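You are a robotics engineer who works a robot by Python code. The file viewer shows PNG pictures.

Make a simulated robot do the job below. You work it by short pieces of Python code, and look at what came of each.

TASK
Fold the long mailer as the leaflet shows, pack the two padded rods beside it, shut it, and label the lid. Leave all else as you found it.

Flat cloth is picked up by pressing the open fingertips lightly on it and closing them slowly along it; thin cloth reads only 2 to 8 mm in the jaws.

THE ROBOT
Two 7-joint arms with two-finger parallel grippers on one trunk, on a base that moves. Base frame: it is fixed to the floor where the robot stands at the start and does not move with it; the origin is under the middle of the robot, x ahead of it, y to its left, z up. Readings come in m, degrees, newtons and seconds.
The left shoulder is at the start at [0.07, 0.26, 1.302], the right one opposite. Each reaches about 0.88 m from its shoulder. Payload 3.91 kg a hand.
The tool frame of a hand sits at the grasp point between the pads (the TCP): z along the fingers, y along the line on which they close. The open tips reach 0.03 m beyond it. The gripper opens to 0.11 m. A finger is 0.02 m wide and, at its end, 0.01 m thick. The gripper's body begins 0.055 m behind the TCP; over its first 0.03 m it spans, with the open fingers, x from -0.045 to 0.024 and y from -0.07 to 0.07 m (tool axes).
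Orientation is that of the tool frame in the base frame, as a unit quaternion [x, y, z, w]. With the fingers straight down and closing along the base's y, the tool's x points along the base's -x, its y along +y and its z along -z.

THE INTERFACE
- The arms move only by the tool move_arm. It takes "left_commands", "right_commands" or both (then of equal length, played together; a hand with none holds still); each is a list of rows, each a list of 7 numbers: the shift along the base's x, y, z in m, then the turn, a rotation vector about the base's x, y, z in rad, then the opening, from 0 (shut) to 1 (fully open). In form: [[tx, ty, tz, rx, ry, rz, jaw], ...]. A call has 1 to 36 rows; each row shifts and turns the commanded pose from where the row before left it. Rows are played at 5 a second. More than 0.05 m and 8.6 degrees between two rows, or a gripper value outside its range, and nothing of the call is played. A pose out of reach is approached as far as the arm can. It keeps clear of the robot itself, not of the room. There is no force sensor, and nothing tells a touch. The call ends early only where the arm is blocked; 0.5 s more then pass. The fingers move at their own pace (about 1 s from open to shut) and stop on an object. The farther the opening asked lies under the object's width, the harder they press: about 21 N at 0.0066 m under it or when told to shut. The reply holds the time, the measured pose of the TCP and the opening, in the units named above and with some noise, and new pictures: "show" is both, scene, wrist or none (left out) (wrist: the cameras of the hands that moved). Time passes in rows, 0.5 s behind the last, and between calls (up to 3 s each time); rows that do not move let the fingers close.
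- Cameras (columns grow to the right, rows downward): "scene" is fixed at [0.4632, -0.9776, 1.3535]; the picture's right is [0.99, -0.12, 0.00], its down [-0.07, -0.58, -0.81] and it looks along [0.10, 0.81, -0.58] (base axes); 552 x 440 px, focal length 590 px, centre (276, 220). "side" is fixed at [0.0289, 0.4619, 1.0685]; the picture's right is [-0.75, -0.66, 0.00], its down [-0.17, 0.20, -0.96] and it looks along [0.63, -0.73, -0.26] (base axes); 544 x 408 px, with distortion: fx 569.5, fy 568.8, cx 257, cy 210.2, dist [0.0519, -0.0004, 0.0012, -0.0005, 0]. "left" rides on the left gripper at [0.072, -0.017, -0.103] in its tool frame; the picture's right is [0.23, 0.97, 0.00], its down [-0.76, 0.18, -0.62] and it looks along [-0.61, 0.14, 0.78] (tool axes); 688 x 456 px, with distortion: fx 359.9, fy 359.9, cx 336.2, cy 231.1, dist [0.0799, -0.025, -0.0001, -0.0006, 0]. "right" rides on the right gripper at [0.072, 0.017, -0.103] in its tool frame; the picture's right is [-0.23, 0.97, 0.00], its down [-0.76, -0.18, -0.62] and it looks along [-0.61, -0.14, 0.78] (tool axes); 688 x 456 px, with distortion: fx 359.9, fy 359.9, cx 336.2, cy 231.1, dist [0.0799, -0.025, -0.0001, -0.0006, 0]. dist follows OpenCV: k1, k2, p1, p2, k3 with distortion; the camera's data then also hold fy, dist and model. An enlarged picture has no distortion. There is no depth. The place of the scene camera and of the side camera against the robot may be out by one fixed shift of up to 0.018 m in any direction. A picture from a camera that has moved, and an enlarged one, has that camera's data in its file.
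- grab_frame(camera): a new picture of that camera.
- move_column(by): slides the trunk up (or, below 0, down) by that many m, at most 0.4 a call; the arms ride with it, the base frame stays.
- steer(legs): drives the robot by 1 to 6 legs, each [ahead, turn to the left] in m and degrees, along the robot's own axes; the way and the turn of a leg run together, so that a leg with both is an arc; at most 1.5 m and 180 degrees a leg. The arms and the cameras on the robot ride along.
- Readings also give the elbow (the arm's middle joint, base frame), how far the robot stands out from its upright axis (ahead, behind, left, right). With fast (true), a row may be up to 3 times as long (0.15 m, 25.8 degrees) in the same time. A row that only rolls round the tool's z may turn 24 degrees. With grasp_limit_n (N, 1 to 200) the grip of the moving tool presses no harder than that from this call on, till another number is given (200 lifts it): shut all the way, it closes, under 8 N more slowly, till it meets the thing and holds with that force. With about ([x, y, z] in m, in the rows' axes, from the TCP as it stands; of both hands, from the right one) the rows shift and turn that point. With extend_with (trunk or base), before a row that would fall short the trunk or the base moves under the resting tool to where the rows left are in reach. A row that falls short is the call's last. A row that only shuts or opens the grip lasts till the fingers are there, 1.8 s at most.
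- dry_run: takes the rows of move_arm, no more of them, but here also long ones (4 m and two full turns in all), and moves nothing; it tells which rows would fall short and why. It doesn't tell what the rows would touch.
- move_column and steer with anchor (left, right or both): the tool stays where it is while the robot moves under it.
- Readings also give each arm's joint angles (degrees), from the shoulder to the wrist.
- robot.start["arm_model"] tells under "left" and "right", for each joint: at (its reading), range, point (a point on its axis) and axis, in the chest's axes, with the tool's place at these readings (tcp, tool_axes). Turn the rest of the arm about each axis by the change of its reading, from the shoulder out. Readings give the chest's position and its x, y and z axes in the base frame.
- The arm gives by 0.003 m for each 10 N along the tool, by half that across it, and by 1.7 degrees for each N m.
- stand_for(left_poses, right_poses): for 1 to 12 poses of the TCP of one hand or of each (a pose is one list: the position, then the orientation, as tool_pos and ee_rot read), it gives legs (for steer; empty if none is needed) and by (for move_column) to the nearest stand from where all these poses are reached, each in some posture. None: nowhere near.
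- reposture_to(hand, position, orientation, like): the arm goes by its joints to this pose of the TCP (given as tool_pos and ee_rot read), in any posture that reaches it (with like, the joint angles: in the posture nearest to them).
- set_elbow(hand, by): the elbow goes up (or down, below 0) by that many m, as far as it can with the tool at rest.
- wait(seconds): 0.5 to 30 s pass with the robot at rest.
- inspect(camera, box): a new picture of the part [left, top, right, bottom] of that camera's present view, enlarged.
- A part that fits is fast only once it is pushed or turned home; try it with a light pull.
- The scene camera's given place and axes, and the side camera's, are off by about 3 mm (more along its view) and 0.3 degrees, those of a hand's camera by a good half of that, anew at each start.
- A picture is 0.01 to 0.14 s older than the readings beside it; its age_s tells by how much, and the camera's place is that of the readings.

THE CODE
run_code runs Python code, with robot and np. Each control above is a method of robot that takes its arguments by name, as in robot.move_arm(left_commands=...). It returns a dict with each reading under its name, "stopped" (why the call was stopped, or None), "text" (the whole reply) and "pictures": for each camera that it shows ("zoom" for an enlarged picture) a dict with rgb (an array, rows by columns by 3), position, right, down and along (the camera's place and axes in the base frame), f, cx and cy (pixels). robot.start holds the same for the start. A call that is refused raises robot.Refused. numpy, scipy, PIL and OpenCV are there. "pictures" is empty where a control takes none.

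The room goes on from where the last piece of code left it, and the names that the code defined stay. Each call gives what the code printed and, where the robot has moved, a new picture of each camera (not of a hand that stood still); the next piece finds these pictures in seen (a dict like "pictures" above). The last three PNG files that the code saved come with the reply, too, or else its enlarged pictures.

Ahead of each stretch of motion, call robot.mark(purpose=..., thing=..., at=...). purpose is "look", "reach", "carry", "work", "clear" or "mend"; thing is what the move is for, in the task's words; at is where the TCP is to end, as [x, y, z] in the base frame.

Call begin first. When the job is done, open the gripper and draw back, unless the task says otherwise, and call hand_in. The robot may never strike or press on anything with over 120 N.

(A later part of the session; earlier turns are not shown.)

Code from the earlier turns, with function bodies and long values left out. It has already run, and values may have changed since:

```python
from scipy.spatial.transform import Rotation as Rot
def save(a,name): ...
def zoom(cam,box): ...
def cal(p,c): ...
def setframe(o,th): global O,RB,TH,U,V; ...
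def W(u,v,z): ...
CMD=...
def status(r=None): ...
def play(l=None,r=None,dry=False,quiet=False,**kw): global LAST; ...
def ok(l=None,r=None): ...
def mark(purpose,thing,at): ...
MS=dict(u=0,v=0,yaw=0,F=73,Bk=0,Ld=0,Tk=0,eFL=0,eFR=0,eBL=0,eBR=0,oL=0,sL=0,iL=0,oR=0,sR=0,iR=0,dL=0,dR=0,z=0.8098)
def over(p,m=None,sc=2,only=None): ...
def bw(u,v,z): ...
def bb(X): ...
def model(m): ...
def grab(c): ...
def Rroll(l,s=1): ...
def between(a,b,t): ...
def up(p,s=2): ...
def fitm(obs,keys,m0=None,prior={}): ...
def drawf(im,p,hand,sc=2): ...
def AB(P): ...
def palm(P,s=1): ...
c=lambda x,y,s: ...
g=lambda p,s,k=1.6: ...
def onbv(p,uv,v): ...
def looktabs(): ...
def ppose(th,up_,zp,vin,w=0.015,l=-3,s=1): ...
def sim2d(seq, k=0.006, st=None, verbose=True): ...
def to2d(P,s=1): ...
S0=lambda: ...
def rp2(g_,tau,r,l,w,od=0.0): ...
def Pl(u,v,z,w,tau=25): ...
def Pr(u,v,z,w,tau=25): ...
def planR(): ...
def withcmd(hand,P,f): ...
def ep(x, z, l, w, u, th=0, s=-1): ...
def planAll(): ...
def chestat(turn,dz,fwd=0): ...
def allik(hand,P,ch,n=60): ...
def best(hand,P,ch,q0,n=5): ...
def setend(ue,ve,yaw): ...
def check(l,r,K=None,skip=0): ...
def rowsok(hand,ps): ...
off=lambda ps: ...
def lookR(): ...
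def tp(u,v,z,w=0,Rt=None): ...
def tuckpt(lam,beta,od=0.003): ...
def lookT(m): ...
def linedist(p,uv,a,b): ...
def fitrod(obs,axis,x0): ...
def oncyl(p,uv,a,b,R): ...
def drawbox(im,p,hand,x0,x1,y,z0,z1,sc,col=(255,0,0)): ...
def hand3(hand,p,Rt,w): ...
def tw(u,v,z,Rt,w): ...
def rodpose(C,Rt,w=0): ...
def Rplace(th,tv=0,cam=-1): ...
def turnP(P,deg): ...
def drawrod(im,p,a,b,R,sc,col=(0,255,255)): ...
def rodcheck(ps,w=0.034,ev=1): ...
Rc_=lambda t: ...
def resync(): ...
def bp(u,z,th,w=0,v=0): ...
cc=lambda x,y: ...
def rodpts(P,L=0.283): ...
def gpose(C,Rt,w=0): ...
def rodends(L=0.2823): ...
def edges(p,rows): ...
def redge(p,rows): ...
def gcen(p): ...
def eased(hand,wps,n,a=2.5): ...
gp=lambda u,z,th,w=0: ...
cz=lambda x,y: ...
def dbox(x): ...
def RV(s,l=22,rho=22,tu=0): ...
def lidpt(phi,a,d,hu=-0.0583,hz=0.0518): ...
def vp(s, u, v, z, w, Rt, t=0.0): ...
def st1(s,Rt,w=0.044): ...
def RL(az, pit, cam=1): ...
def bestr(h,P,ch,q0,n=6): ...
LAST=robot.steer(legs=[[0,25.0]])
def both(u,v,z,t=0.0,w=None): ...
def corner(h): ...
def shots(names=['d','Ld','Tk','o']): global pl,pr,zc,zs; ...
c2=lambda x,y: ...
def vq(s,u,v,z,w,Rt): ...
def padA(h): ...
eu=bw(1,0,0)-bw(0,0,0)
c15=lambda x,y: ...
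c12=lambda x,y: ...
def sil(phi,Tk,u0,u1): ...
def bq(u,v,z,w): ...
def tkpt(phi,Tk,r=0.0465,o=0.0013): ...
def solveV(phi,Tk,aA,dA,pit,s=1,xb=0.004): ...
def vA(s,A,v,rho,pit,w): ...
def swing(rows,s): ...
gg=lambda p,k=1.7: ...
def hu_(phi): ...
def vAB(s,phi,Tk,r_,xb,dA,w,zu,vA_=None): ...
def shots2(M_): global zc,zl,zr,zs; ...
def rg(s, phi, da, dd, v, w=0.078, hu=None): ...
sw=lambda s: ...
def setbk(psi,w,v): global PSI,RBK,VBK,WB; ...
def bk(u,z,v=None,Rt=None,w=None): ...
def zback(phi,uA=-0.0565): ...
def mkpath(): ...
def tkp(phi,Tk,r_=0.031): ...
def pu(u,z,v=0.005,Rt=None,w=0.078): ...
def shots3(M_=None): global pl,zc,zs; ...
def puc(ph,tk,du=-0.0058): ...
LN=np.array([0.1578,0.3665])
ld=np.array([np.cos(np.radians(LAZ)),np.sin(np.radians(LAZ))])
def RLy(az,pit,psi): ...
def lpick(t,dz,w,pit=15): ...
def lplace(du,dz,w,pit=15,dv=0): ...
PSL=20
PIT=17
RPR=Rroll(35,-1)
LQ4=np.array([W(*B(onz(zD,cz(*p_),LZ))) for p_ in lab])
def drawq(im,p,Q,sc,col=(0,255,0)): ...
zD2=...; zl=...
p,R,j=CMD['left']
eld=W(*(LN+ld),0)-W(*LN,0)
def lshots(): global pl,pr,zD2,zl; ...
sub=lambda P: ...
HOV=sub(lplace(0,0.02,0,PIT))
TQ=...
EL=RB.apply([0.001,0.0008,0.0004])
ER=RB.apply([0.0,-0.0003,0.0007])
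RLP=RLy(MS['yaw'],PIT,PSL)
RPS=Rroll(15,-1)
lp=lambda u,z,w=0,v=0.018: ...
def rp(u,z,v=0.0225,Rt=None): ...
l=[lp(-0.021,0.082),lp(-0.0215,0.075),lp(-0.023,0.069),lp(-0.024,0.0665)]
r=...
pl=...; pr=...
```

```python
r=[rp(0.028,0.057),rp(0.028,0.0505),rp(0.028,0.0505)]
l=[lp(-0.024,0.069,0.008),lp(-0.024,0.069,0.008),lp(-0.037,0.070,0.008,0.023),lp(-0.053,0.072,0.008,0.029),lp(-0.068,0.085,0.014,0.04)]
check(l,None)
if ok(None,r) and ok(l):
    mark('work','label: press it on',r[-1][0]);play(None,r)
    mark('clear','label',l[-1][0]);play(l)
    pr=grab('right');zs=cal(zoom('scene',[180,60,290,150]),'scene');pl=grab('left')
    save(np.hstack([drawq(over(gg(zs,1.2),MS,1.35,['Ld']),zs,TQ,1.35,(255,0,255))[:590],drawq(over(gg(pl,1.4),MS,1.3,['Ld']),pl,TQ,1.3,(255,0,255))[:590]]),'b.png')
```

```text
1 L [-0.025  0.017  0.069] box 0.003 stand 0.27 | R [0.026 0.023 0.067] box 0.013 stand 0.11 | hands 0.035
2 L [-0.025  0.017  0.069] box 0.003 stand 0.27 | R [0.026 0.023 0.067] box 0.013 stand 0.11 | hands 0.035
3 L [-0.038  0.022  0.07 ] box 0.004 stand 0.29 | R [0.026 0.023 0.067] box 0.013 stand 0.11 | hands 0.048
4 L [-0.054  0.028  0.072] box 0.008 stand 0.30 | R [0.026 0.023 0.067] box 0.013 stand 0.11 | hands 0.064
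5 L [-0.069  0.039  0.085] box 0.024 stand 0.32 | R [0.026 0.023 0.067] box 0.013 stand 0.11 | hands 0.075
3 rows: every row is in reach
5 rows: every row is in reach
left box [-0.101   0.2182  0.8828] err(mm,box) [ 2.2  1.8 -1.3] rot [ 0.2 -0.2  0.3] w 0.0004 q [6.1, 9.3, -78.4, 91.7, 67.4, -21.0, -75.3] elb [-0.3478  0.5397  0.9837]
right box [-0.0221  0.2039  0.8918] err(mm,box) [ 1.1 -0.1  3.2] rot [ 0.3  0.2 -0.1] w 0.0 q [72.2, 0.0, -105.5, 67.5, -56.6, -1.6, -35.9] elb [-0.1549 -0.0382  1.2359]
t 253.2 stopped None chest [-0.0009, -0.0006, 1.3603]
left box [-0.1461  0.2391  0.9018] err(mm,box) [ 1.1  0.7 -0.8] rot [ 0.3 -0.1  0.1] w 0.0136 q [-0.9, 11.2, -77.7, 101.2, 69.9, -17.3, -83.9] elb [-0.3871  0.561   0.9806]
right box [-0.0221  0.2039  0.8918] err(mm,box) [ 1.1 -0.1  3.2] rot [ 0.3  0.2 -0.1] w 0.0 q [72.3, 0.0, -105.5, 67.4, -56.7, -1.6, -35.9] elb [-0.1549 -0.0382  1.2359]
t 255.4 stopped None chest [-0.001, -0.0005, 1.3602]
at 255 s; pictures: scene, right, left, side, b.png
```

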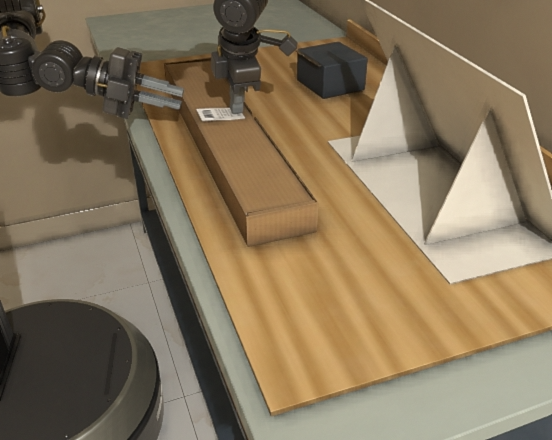

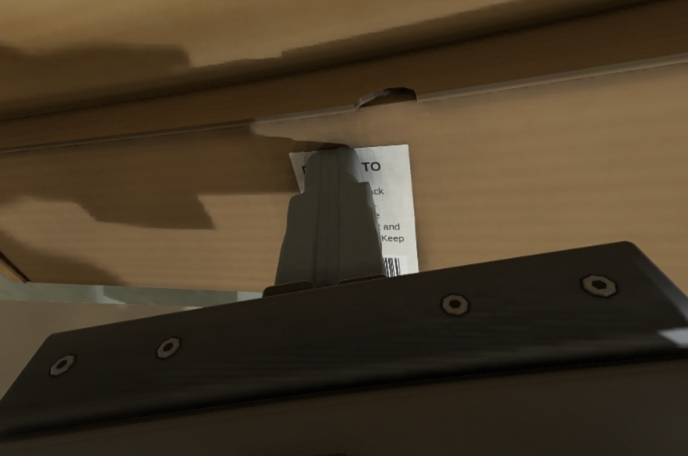

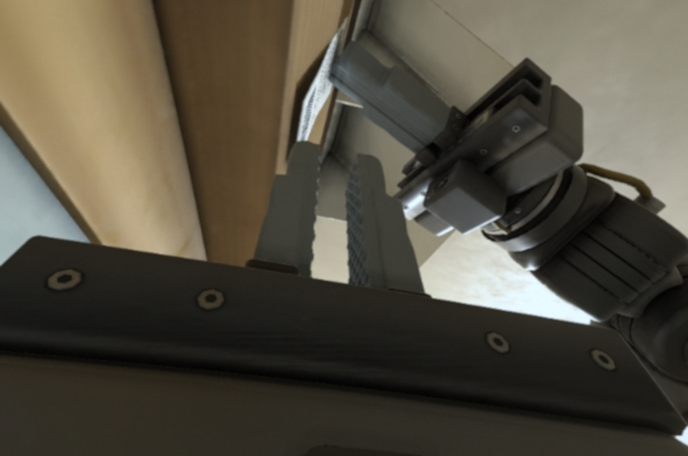

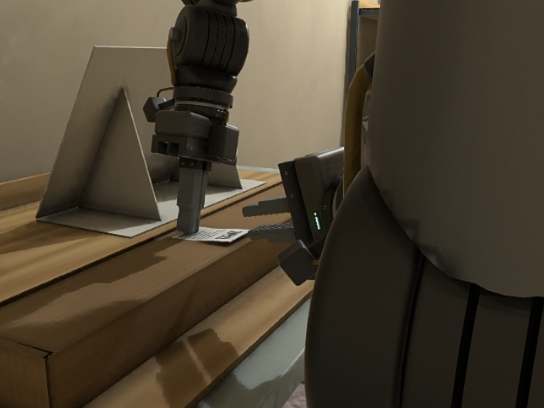

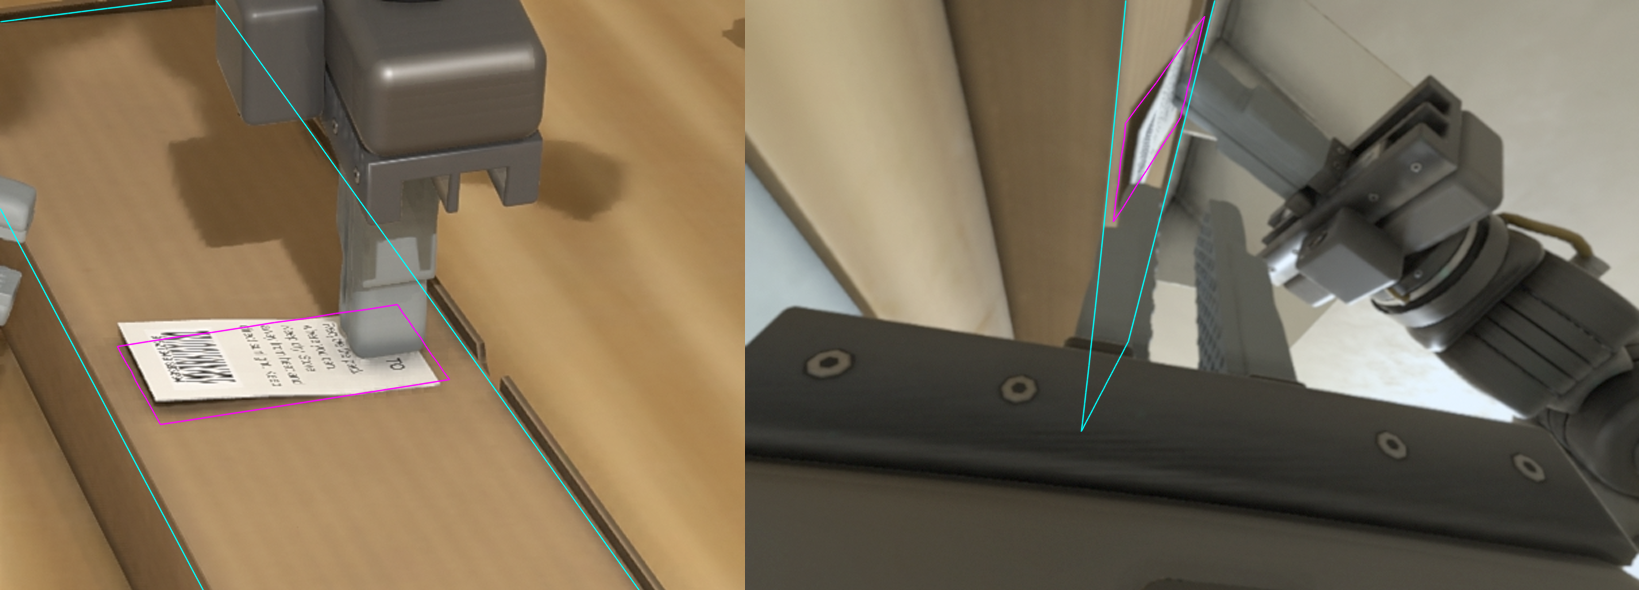

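```python
r=[rp(0.021,0.0512),rp(0.012,0.0513),rp(0.004,0.0515)]
l=[lp(-0.076,0.105,0.03,0.06),lp(-0.083,0.13,0.05,0.088),lp(-0.088,0.15,0.07,0.11)]
check(l,r)
if ok(l,r):
    mark('work','label: stroke it down',rp(-0.034,0.0523)[0]);play(l,r)
    zs=cal(zoom('scene',[180,60,290,150]),'scene');zs2=cal(zoom('scene',[225,150,335,250]),'scene')
    save(np.hstack([drawq(over(gg(zs,1.2),MS,1.35,['Ld']),zs,TQ,1.35,(255,0,255))[:590],over(gg(zs2,1.2),MS,1.35,['Ld','oR'])[:590]]),'b.png')
```

```text
1 L [-0.077  0.059  0.105] box 0.040 stand 0.34 | R [0.021 0.023 0.05 ] box 0.000 stand 0.12 | hands 0.060
2 L [-0.084  0.087  0.13 ] box 0.058 stand 0.34 | R [0.012 0.023 0.051] box 0.000 stand 0.13 | hands 0.071
3 L [-0.089  0.109  0.15 ] box 0.072 stand 0.35 | R [0.004 0.023 0.051] box 0.000 stand 0.14 | hands 0.082
3 rows: every row is in reach
left box [-0.1656  0.3098  0.9675] err(mm,box) [ 1.6  1.4 -0.1] rot [ 0.1 -0.4 -0.2] w 0.0698 q [-9.2, 20.0, -73.1, 124.2, 69.4, -17.4, -97.6] elb [-0.4221  0.6292  0.9963]
right box [-0.0435  0.2043  0.8927] err(mm,box) [3.7 0.4 3.1] rot [ 0.2 -0.3 -0.3] w 0.0 q [71.7, 2.4, -104.9, 74.7, -56.8, -5.9, -32.4] elb [-0.1607 -0.0521  1.2311]
t 256.7 stopped None chest [0.0014, 0.001, 1.3594]
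at 257 s; pictures: scene, right, left, side, b.png
```

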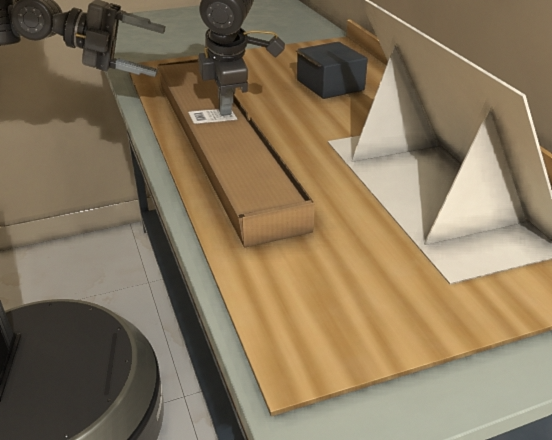

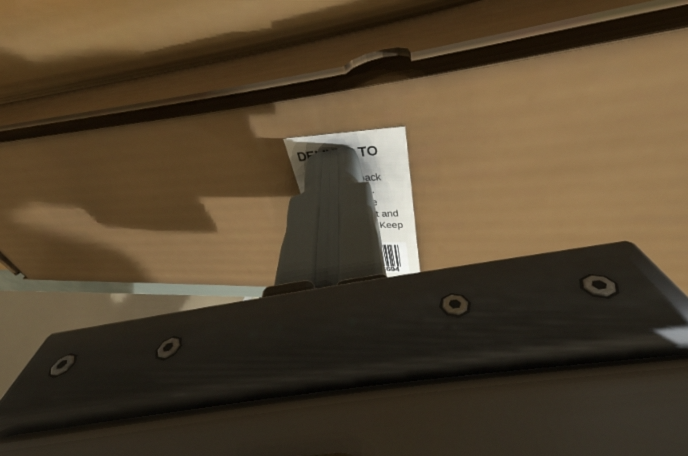

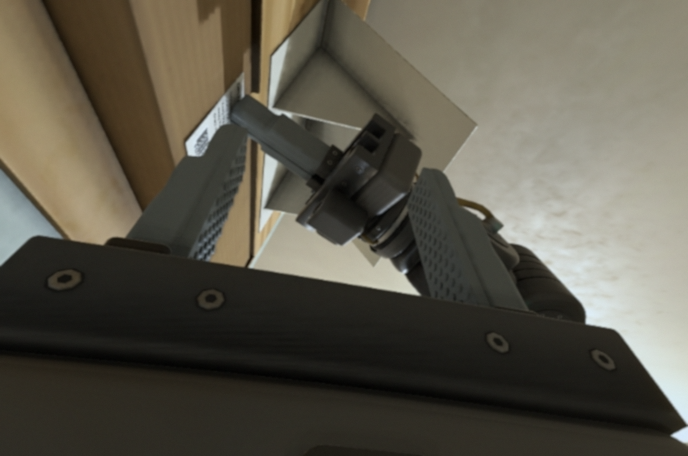

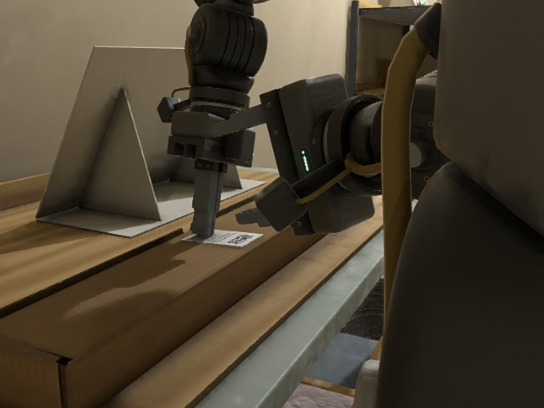

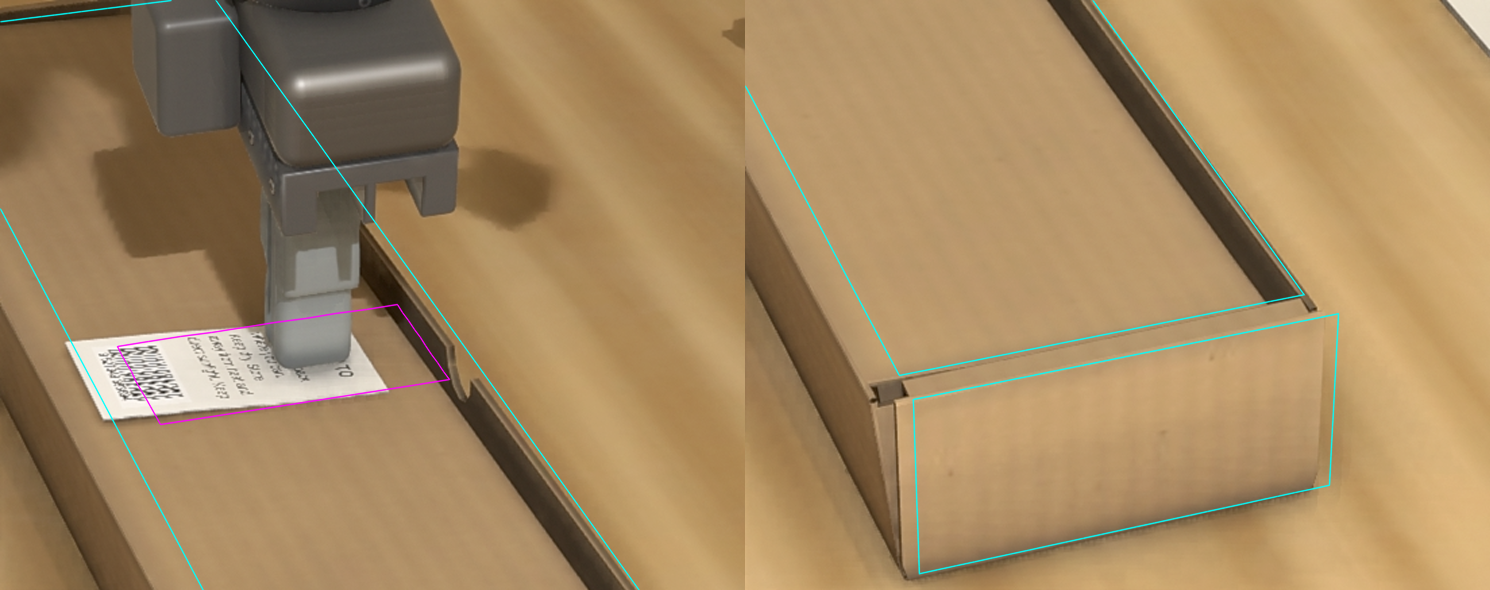

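```python
zs=cal(zoom('scene',[180,90,260,150]),'scene');zs2=cal(zoom('scene',[225,170,335,258]),'scene');z6=cal(zoom('side',[0,280,150,408]),'side');z7=cal(zoom('side',[170,200,290,270]),'side')
save(np.hstack([g(zs,1.5,1.2)[:615],g(zs2,1.5,1.2)[:615]]),'a.png');save(np.hstack([g(z6,1.5,1.9),g(z7,1.5,1.6)]),'b.png')
```

```text
at 257 s; pictures: a.png, b.png
```

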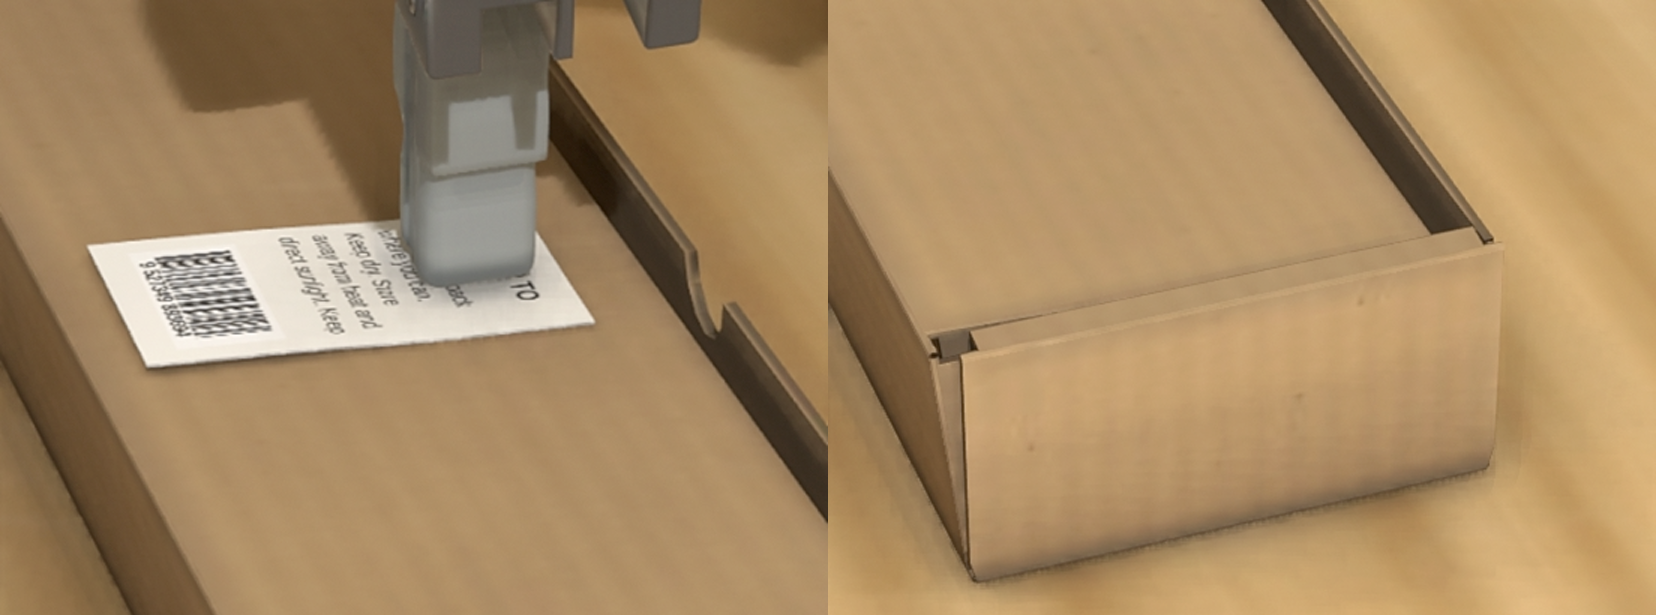

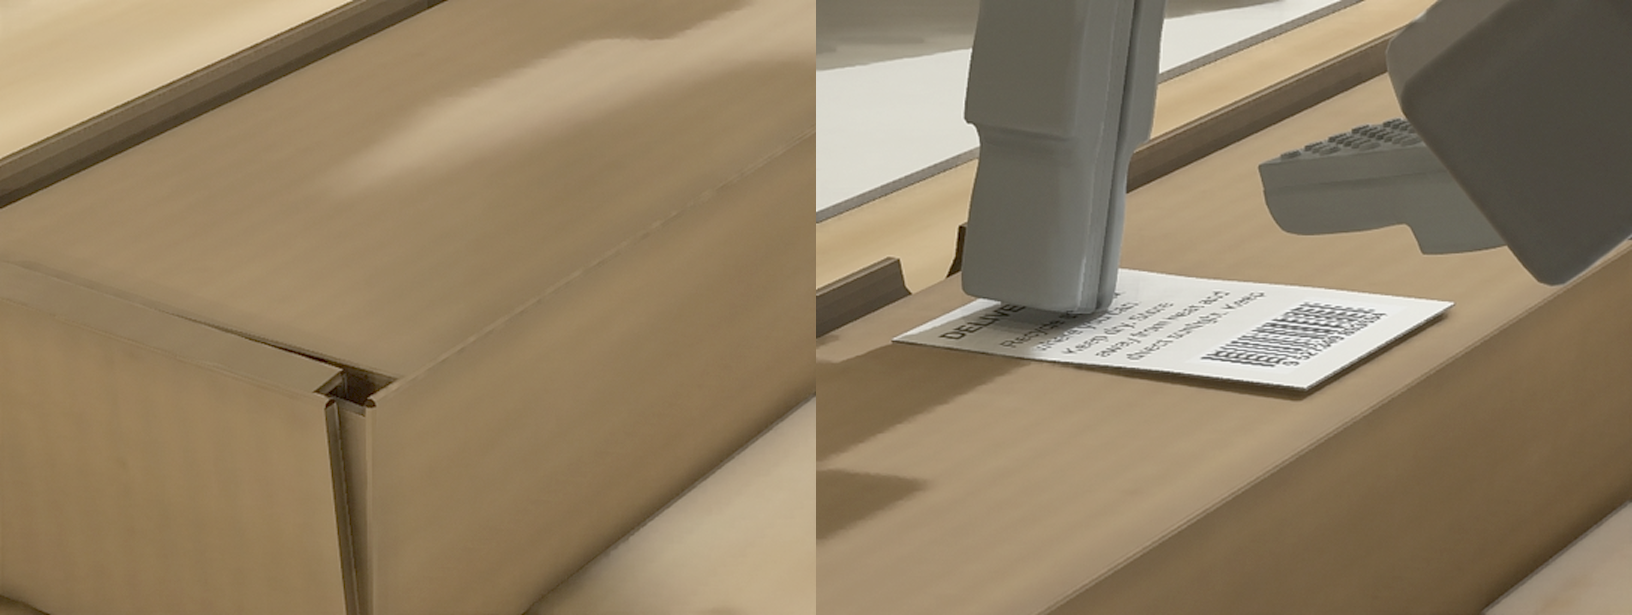

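```python
obs=[(zs2,c15(973-828,579),'oR',0,-0.001),(zs2,c15(1488-828,466),'oR',1,-0.001),(zs2,c15(1502-828,247),'oR',2),(zs2,c15(964-828,357),'oR',3),(z6,c15(330,402),'oL',3),(z6,c15(371,402),'Bk',3)]
print(model(MS)['Bk'].round(3))
M_=dict(MS);M_.update(fitm(obs[:5],['u','v','yaw'],M_))
p,R,j=CMD['right'];r=[(p+0.006*eu,R,0),(p+0.0125*eu,R,0)]
mark('mend','lid of the mailer: draw it forward again',r[-1][0]);play(None,r);MS.update(M_)
zs=cal(zoom('scene',[180,90,260,150]),'scene');zs2=cal(zoom('scene',[225,170,335,258]),'scene');z6=cal(zoom('side',[0,280,150,408]),'side');z7=cal(zoom('side',[170,200,290,270]),'side')
save(np.hstack([g(zs,1.5,1.2)[:615],over(gg(zs2,1.2),MS,1.5,['oR'])[:615]]),'a.png');save(np.hstack([over(gg(z6,1.9),MS,1.5,['oL']),g(z7,1.5,1.6)]),'b.png')
```

```text
[[-0.105 -0.115  0.862]
 [-0.105 -0.115  0.81 ]
 [-0.105  0.493  0.81 ]
 [-0.105  0.493  0.862]]
{'u': -0.0586, 'v': 0.189, 'yaw': 0.6899} res [0.8 0.4 0.3 0.4 1.4]
left box [-0.1661  0.3091  0.9676] err(mm,box) [ 1.1  0.7 -0. ] rot [ 0.1 -0.4 -0.2] w 0.0698 q [-9.3, 19.9, -73.2, 124.0, 69.4, -17.3, -97.5] elb [-0.4247  0.6291  0.9986]
right box [-0.0363  0.2057  0.8924] err(mm,box) [-1.6  1.9  2.8] rot [ 0.3  0.7 -0.1] w 0.0 q [71.9, 1.1, -105.0, 71.1, -57.2, -3.3, -34.1] elb [-0.1596 -0.0428  1.2333]
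t 257.6 stopped None chest [-0.0013, -0.001, 1.3587]
at 258 s; pictures: scene, right, side, a.png, b.png
```

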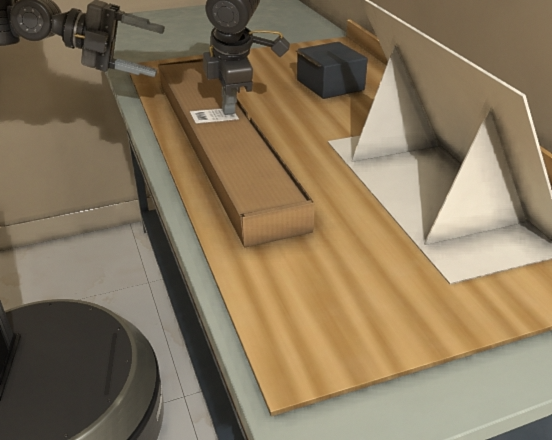

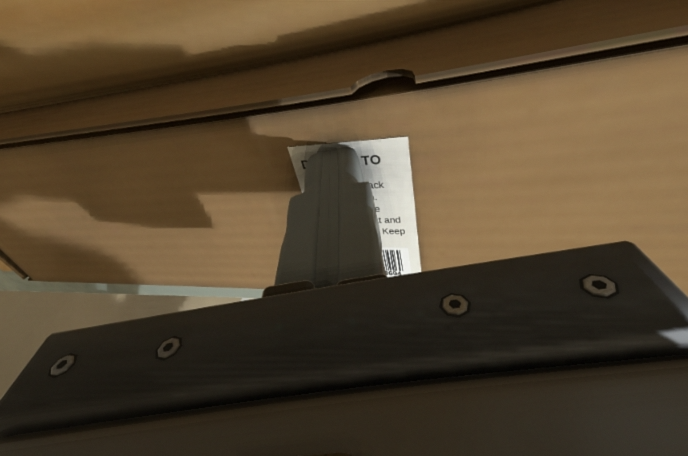

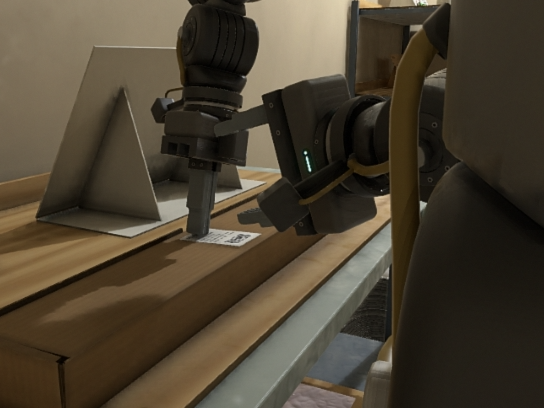

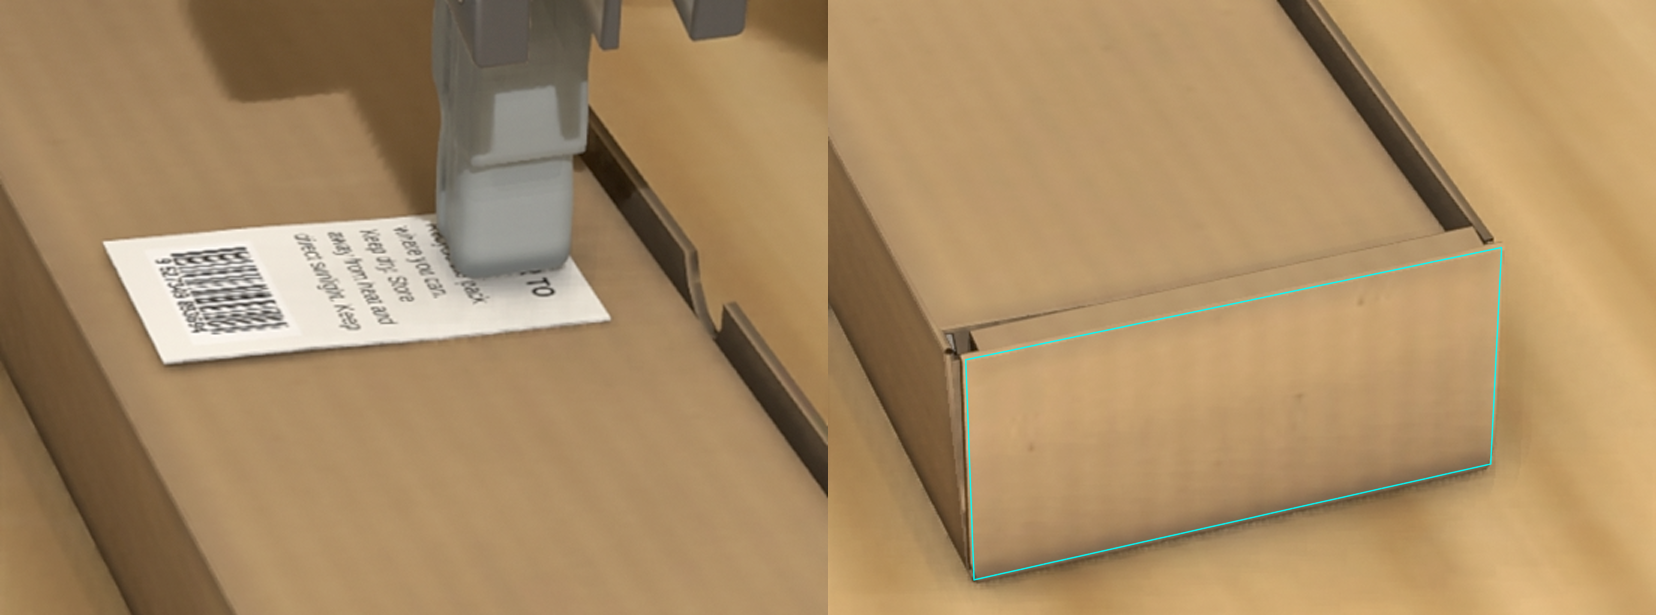

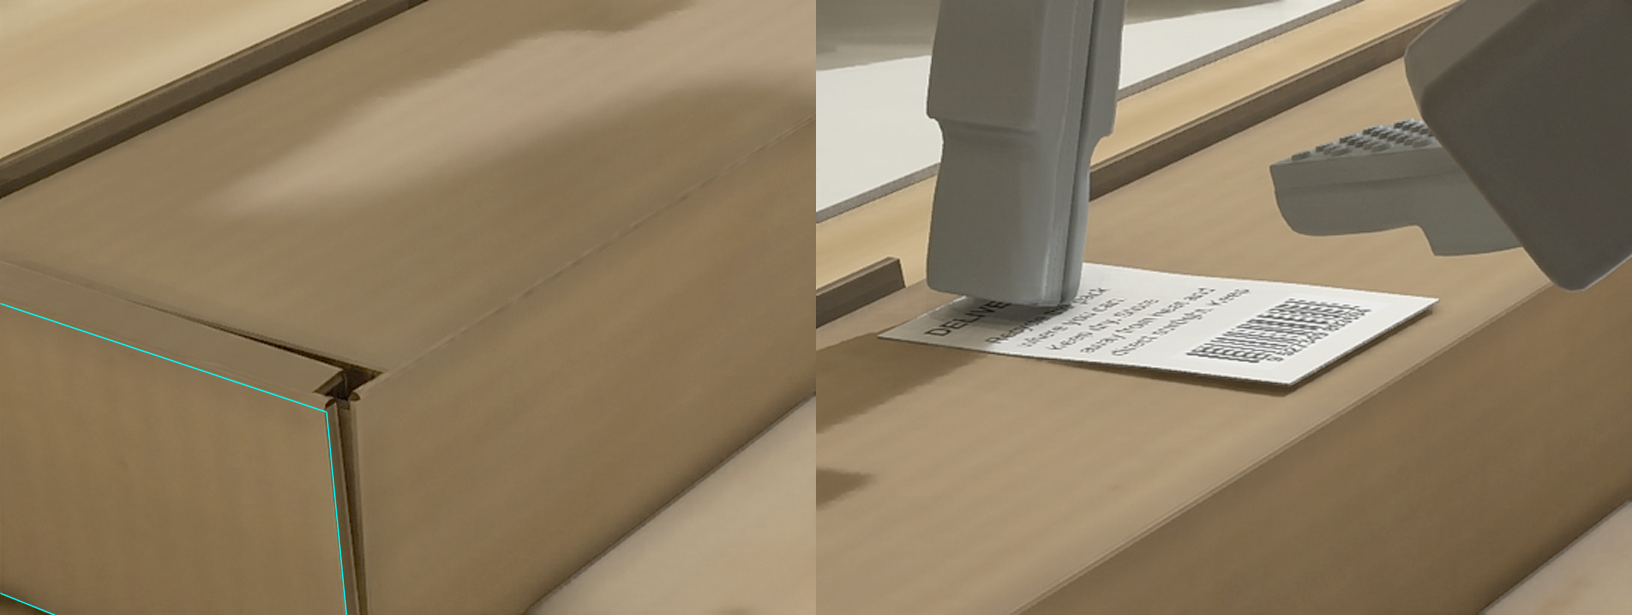

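```python
print(MS)
try:
    status()
except Exception as e: print(e)
z1=zoom('side',[170,200,290,270]); z2=zoom('scene',[180,90,260,150]); z3=zoom('scene',[150,70,350,258])
```

```text
{'u': -0.0586, 'v': 0.189, 'yaw': 0.6899, 'F': 90, 'Bk': 89.5, 'Ld': 90.5, 'Tk': 90, 'eFL': 90, 'eFR': 90, 'eBL': 90, 'eBR': 90, 'oL': 90, 'sL': 90, 'iL': 90, 'oR': 89.5, 'sR': 90, 'iR': 90, 'dL': 88, 'dR': 88, 'z': 0.8098}
left box [-0.1661  0.3091  0.9676] err(mm,box) [ 1.1  0.7 -0. ] rot [ 0.1 -0.4 -0.2] w 0.0698 q [-9.3, 19.9, -73.2, 124.0, 69.4, -17.3, -97.5] elb [-0.4247  0.6291  0.9986]
right box [-0.0363  0.2057  0.8924] err(mm,box) [-1.6  1.9  2.8] rot [ 0.3  0.7 -0.1] w 0.0 q [71.9, 1.1, -105.0, 71.1, -57.2, -3.3, -34.1] elb [-0.1596 -0.0428  1.2333]
t 257.6 stopped None chest [-0.0013, -0.001, 1.3587]
at 258 s; pictures: 872_zoom.png, 873_zoom.png, 874_zoom.png
```

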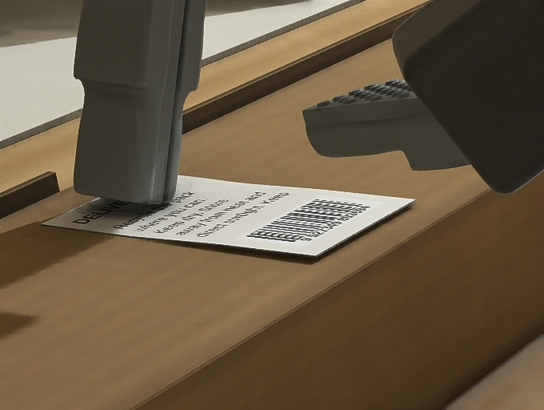

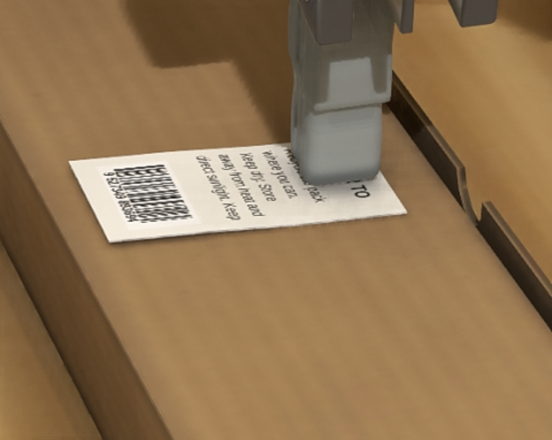

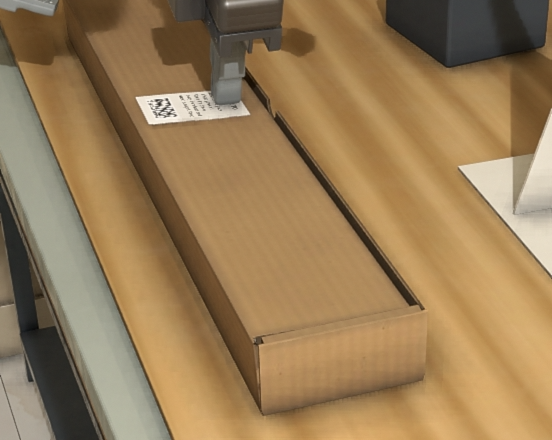

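```python
c=CMD['right'];print(np.round(bb(c[0]+ER+c[1].apply([0,0,0.03]))-[0,0,0.8098],4), ER)
p=rp(0.021,0.051);print(np.round(bb(p[0]+ER+p[1].apply([0,0,0.03]))-[0,0,0.8098],4), np.round(p[0]-c[0],4))
R=[rp(0.019,0.058),rp(0.004,0.060),rp(0.001,0.0550),rp(0.001,0.0508),rp(0.001,0.0508),
   rp(-0.001,0.059),rp(-0.015,0.0605),rp(-0.018,0.0555),rp(-0.018,0.0513),rp(-0.018,0.0513),
   rp(-0.020,0.0595),rp(-0.033,0.061),rp(-0.036,0.056),rp(-0.036,0.0518),rp(-0.036,0.0518)]
print(ok(None,R))
```

```text
[0.0242 0.0219 0.0515] [ 0.0001 -0.0003  0.0007]
[0.021  0.0225 0.051 ] [-0.0032 -0.0002 -0.0005]
15 rows: every row is in reach
True
at 258 s; pictures: scene, side
```

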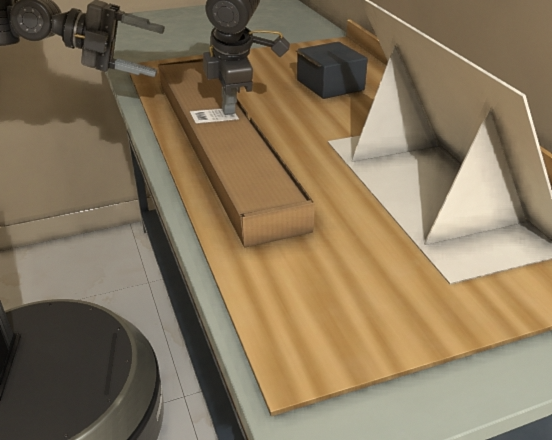

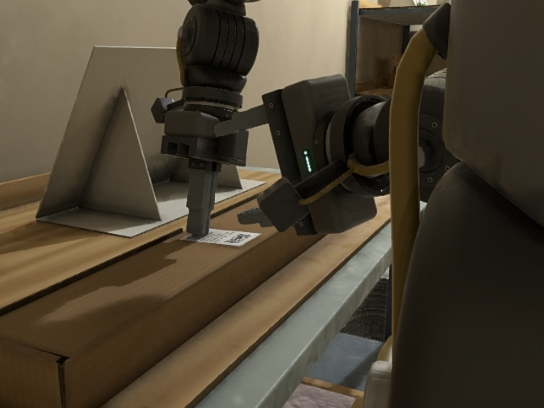

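```python
R=[rp(0.023,0.0585),rp(0.006,0.0605),rp(0.002,0.0555),rp(0.002,0.0508),rp(0.002,0.0508),
   rp(0.001,0.059),rp(-0.014,0.061),rp(-0.017,0.056),rp(-0.017,0.0513),rp(-0.017,0.0513),
   rp(-0.018,0.0595),rp(-0.032,0.0615),rp(-0.035,0.0565),rp(-0.035,0.0518),rp(-0.035,0.0518)]
check(None,R)
```

```text
1 L [-0.08  0.11  0.15] box 0.072 stand 0.35 | R [0.023 0.023 0.058] box 0.004 stand 0.13 | hands 0.089
2 L [-0.08  0.11  0.15] box 0.072 stand 0.35 | R [0.006 0.023 0.06 ] box 0.006 stand 0.14 | hands 0.076
3 L [-0.08  0.11  0.15] box 0.072 stand 0.35 | R [0.002 0.023 0.055] box 0.001 stand 0.14 | hands 0.074
4 L [-0.08  0.11  0.15] box 0.072 stand 0.35 | R [0.002 0.023 0.05 ] box 0.000 stand 0.15 | hands 0.075
5 L [-0.08  0.11  0.15] box 0.072 stand 0.35 | R [0.002 0.023 0.05 ] box 0.000 stand 0.15 | hands 0.075
6 L [-0.08  0.11  0.15] box 0.072 stand 0.35 | R [0.001 0.023 0.058] box 0.004 stand 0.14 | hands 0.073
7 L [-0.08  0.11  0.15] box 0.072 stand 0.35 | R [-0.014  0.023  0.06 ] box 0.006 stand 0.16 | hands 0.063
8 L [-0.08  0.11  0.15] box 0.072 stand 0.35 | R [-0.017  0.023  0.055] box 0.001 stand 0.16 | hands 0.063
9 L [-0.08  0.11  0.15] box 0.072 stand 0.35 | R [-0.017  0.023  0.051] box 0.000 stand 0.16 | hands 0.064
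10 L [-0.08  0.11  0.15] box 0.072 stand 0.35 | R [-0.017  0.023  0.051] box 0.000 stand 0.16 | hands 0.064
11 L [-0.08  0.11  0.15] box 0.072 stand 0.35 | R [-0.018  0.023  0.059] box 0.005 stand 0.16 | hands 0.062
12 L [-0.08  0.11  0.15] box 0.072 stand 0.35 | R [-0.032  0.023  0.061] box 0.007 stand 0.17 | hands 0.055
13 L [-0.08  0.11  0.15] box 0.072 stand 0.35 | R [-0.035  0.023  0.056] box 0.002 stand 0.18 | hands 0.056
14 L [-0.08  0.11  0.15] box 0.072 stand 0.35 | R [-0.035  0.023  0.051] box 0.001 stand 0.18 | hands 0.057
15 L [-0.08  0.11  0.15] box 0.072 stand 0.35 | R [-0.035  0.023  0.051] box 0.001 stand 0.18 | hands 0.057
at 258 s; pictures: none, as the robot has not moved
```

```python
mark('work','label',R[-1][0])
play(None,R)
z1=zoom('side',[170,200,290,270]); z2=zoom('scene',[180,90,260,150]); z3=zoom('scene',[150,70,350,258])
```

```text
left box [-0.1665  0.3091  0.9677] err(mm,box) [0.7 0.7 0.1] rot [ 0.1 -0.4 -0.2] w 0.0698 q [-9.2, 20.0, -73.2, 123.7, 69.3, -17.2, -97.1] elb [-0.4222  0.63    0.998 ]
right box [-0.0928  0.2037  0.895 ] err(mm,box) [1.1 0.1 5.1] rot [ 0.4  0.1 -0.2] w 0.0 q [70.7, 5.9, -105.3, 86.9, -57.2, -11.9, -25.7] elb [-0.1675 -0.0719  1.2269]
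t 260.8 stopped None chest [-0.0005, -0.0006, 1.3609]
at 261 s; pictures: scene, right, side, 878_zoom.png, 879_zoom.png, 880_zoom.png
```

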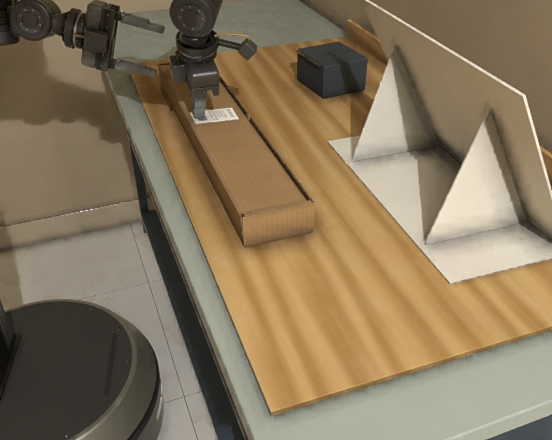

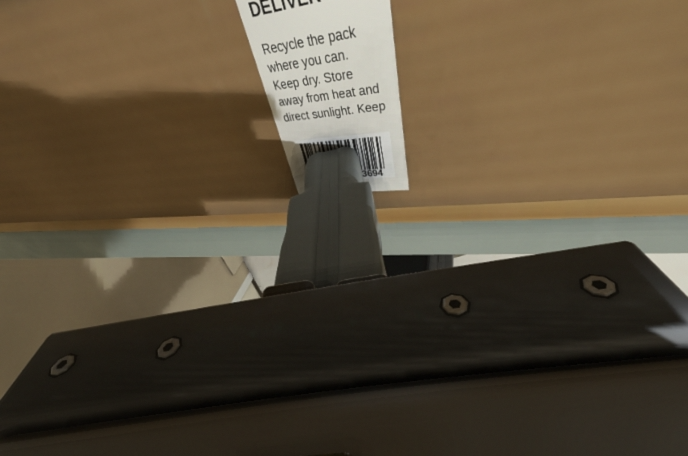

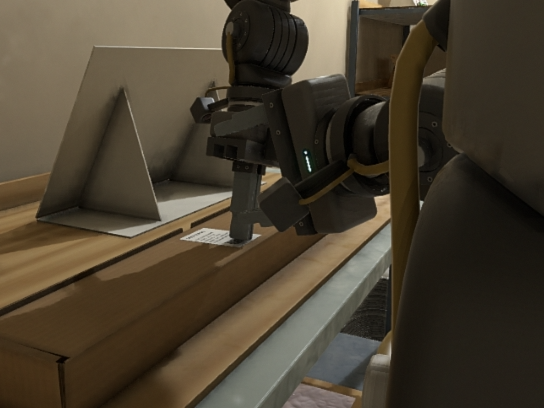

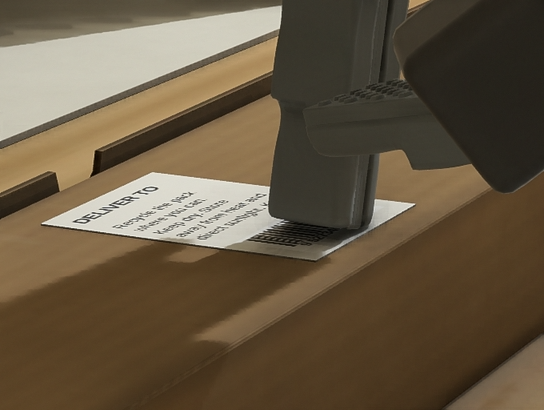

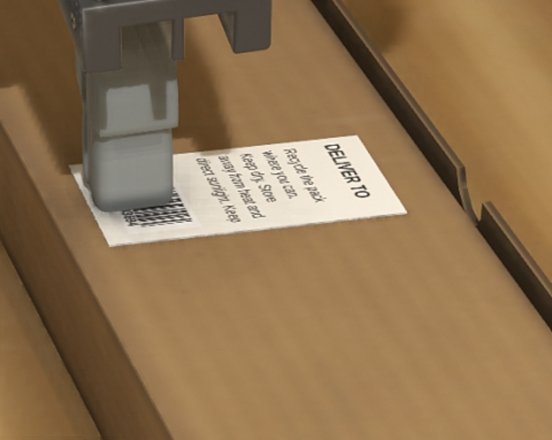

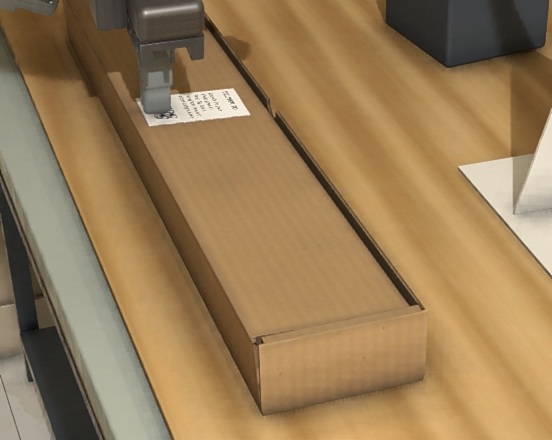

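```python
z1=zoom('scene',[225,170,335,258]); z2=zoom('side',[0,280,150,408]); z3=zoom('scene',[140,45,240,125])
```

```text
at 261 s; pictures: 882_zoom.png, 883_zoom.png, 884_zoom.png
```

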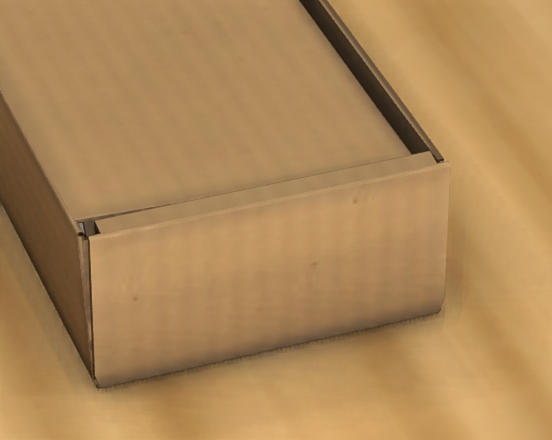

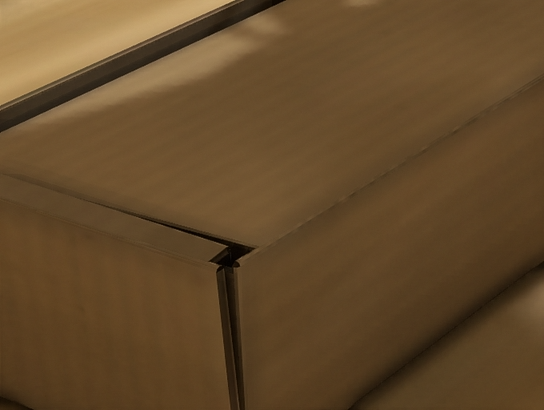

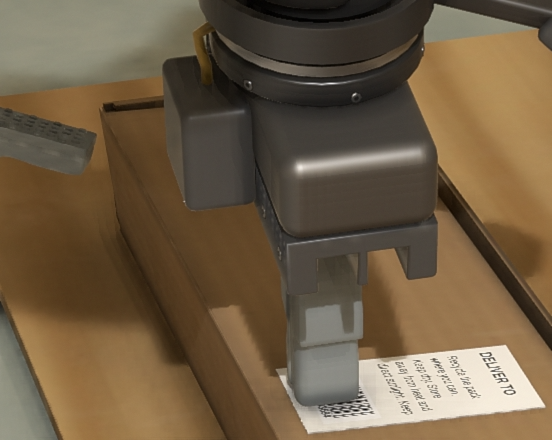

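```python
R=[rp(-0.0325,0.0530),rp(-0.030,0.0535)]
mark('work','lid',R[-1][0])
play(None,R)
z1=zoom('scene',[225,170,335,258]); z2=zoom('side',[0,280,150,408]); z3=zoom('scene',[180,90,260,150])
```

```text
left box [-0.1666  0.309   0.9677] err(mm,box) [0.6 0.6 0.1] rot [ 0.1 -0.4 -0.2] w 0.0698 q [-9.2, 20.0, -73.2, 123.8, 69.3, -17.2, -97.2] elb [-0.4232  0.6327  0.997 ]
right box [-0.0913  0.2049  0.8935] err(mm,box) [-2.4  1.2  1.9] rot [ 0.2  0.6 -0.1] w 0.0 q [70.8, 5.6, -105.2, 85.9, -57.5, -11.0, -26.0] elb [-0.1673 -0.0729  1.2264]
t 261.5 stopped None chest [-0.0007, -0.0008, 1.3607]
at 261 s; pictures: scene, side, 886_zoom.png, 887_zoom.png, 888_zoom.png
```

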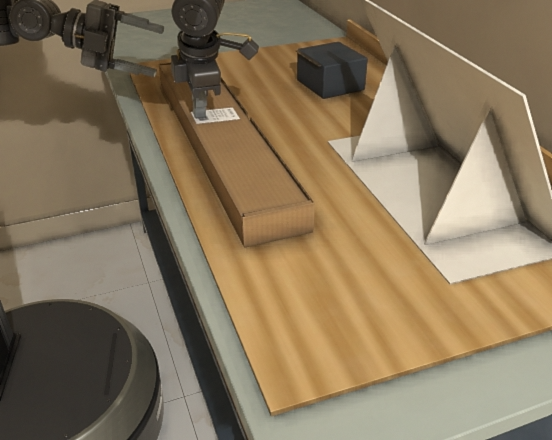

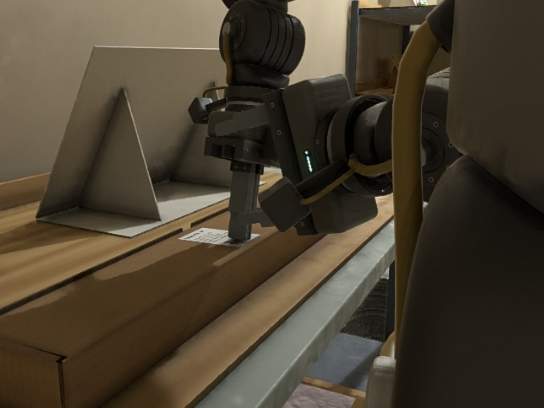

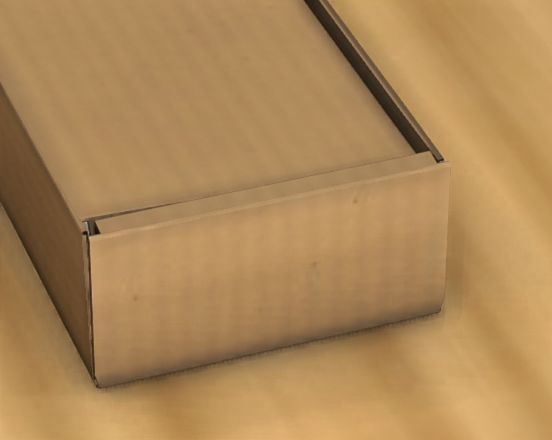

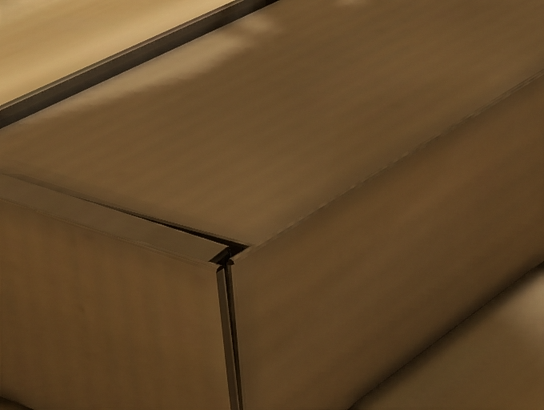

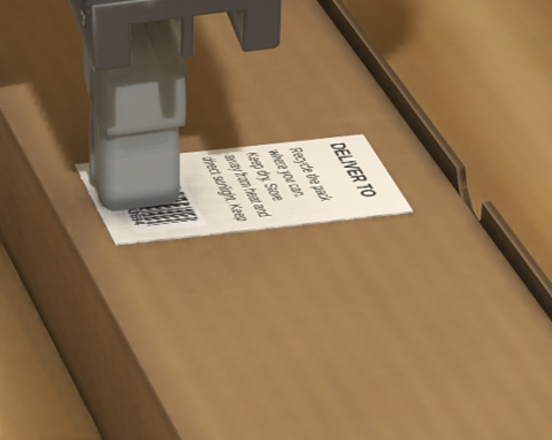

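```python
def rpo(u,v,z,w): 
    P=tp(u,v,z,w,RPS); return (P[0]-ER,)+P[1:]
R=[rpo(-0.031,0.0225,0.062,0),rpo(-0.031,0.015,0.085,0.01),rpo(-0.031,-0.010,0.115,0.035),rpo(-0.031,-0.045,0.142,0.06),rpo(-0.031,-0.08,0.160,0.08),rpo(-0.031,-0.10,0.168,0.09)]
check(None,R);print(ok(None,R))
```

```text
1 L [-0.08  0.11  0.15] box 0.072 stand 0.35 | R [-0.031  0.023  0.061] box 0.007 stand 0.17 | hands 0.056
2 L [-0.08  0.11  0.15] box 0.072 stand 0.35 | R [-0.031  0.015  0.084] box 0.029 stand 0.16 | hands 0.058
3 L [-0.08  0.11  0.15] box 0.072 stand 0.35 | R [-0.031 -0.01   0.114] box 0.056 stand 0.16 | hands 0.084
4 L [-0.08  0.11  0.15] box 0.072 stand 0.35 | R [-0.031 -0.045  0.141] box 0.079 stand 0.15 | hands 0.112
5 L [-0.08  0.11  0.15] box 0.072 stand 0.35 | R [-0.031 -0.08   0.159] box 0.095 stand 0.16 | hands 0.136
6 L [-0.08  0.11  0.15] box 0.072 stand 0.35 | R [-0.031 -0.1    0.167] box 0.102 stand 0.16 | hands 0.152
6 rows: every row is in reach
True
at 261 s; pictures: scene, side
```

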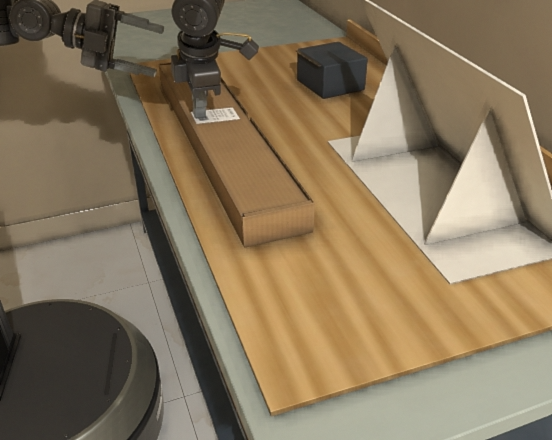

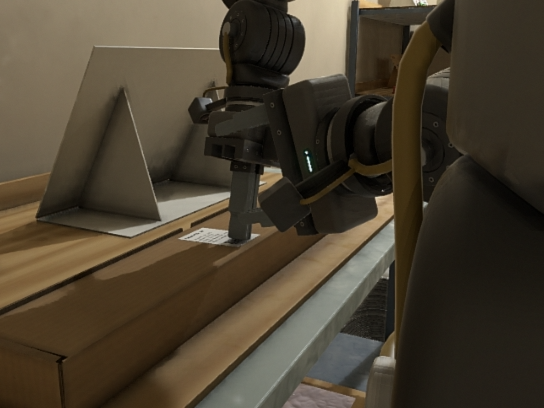

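```python
mark('clear','label',R[-1][0])
play(None,R)
z1=zoom('side',[170,200,290,270]); z2=zoom('scene',[180,90,260,150]); z3=zoom('scene',[130,50,350,258])
```

```text
left box [-0.1644  0.309   0.9665] err(mm,box) [ 2.7  0.6 -1.1] rot [ 0.1 -0.3 -0.3] w 0.0698 q [-9.2, 20.0, -73.2, 123.8, 69.3, -17.2, -97.3] elb [-0.4232  0.6327  0.997 ]
right box [-0.0878  0.0824  1.0062] err(mm,box) [0.6 1.2 0.1] rot [ 0.1 -0.  -0.4] w 0.0905 q [82.5, 24.6, -98.9, 104.6, -66.0, -3.5, -24.4] elb [-0.1958 -0.1901  1.3109]
t 263.1 stopped None chest [0.0003, 0.001, 1.3618]
at 263 s; pictures: scene, right, side, 893_zoom.png, 894_zoom.png, 895_zoom.png
```

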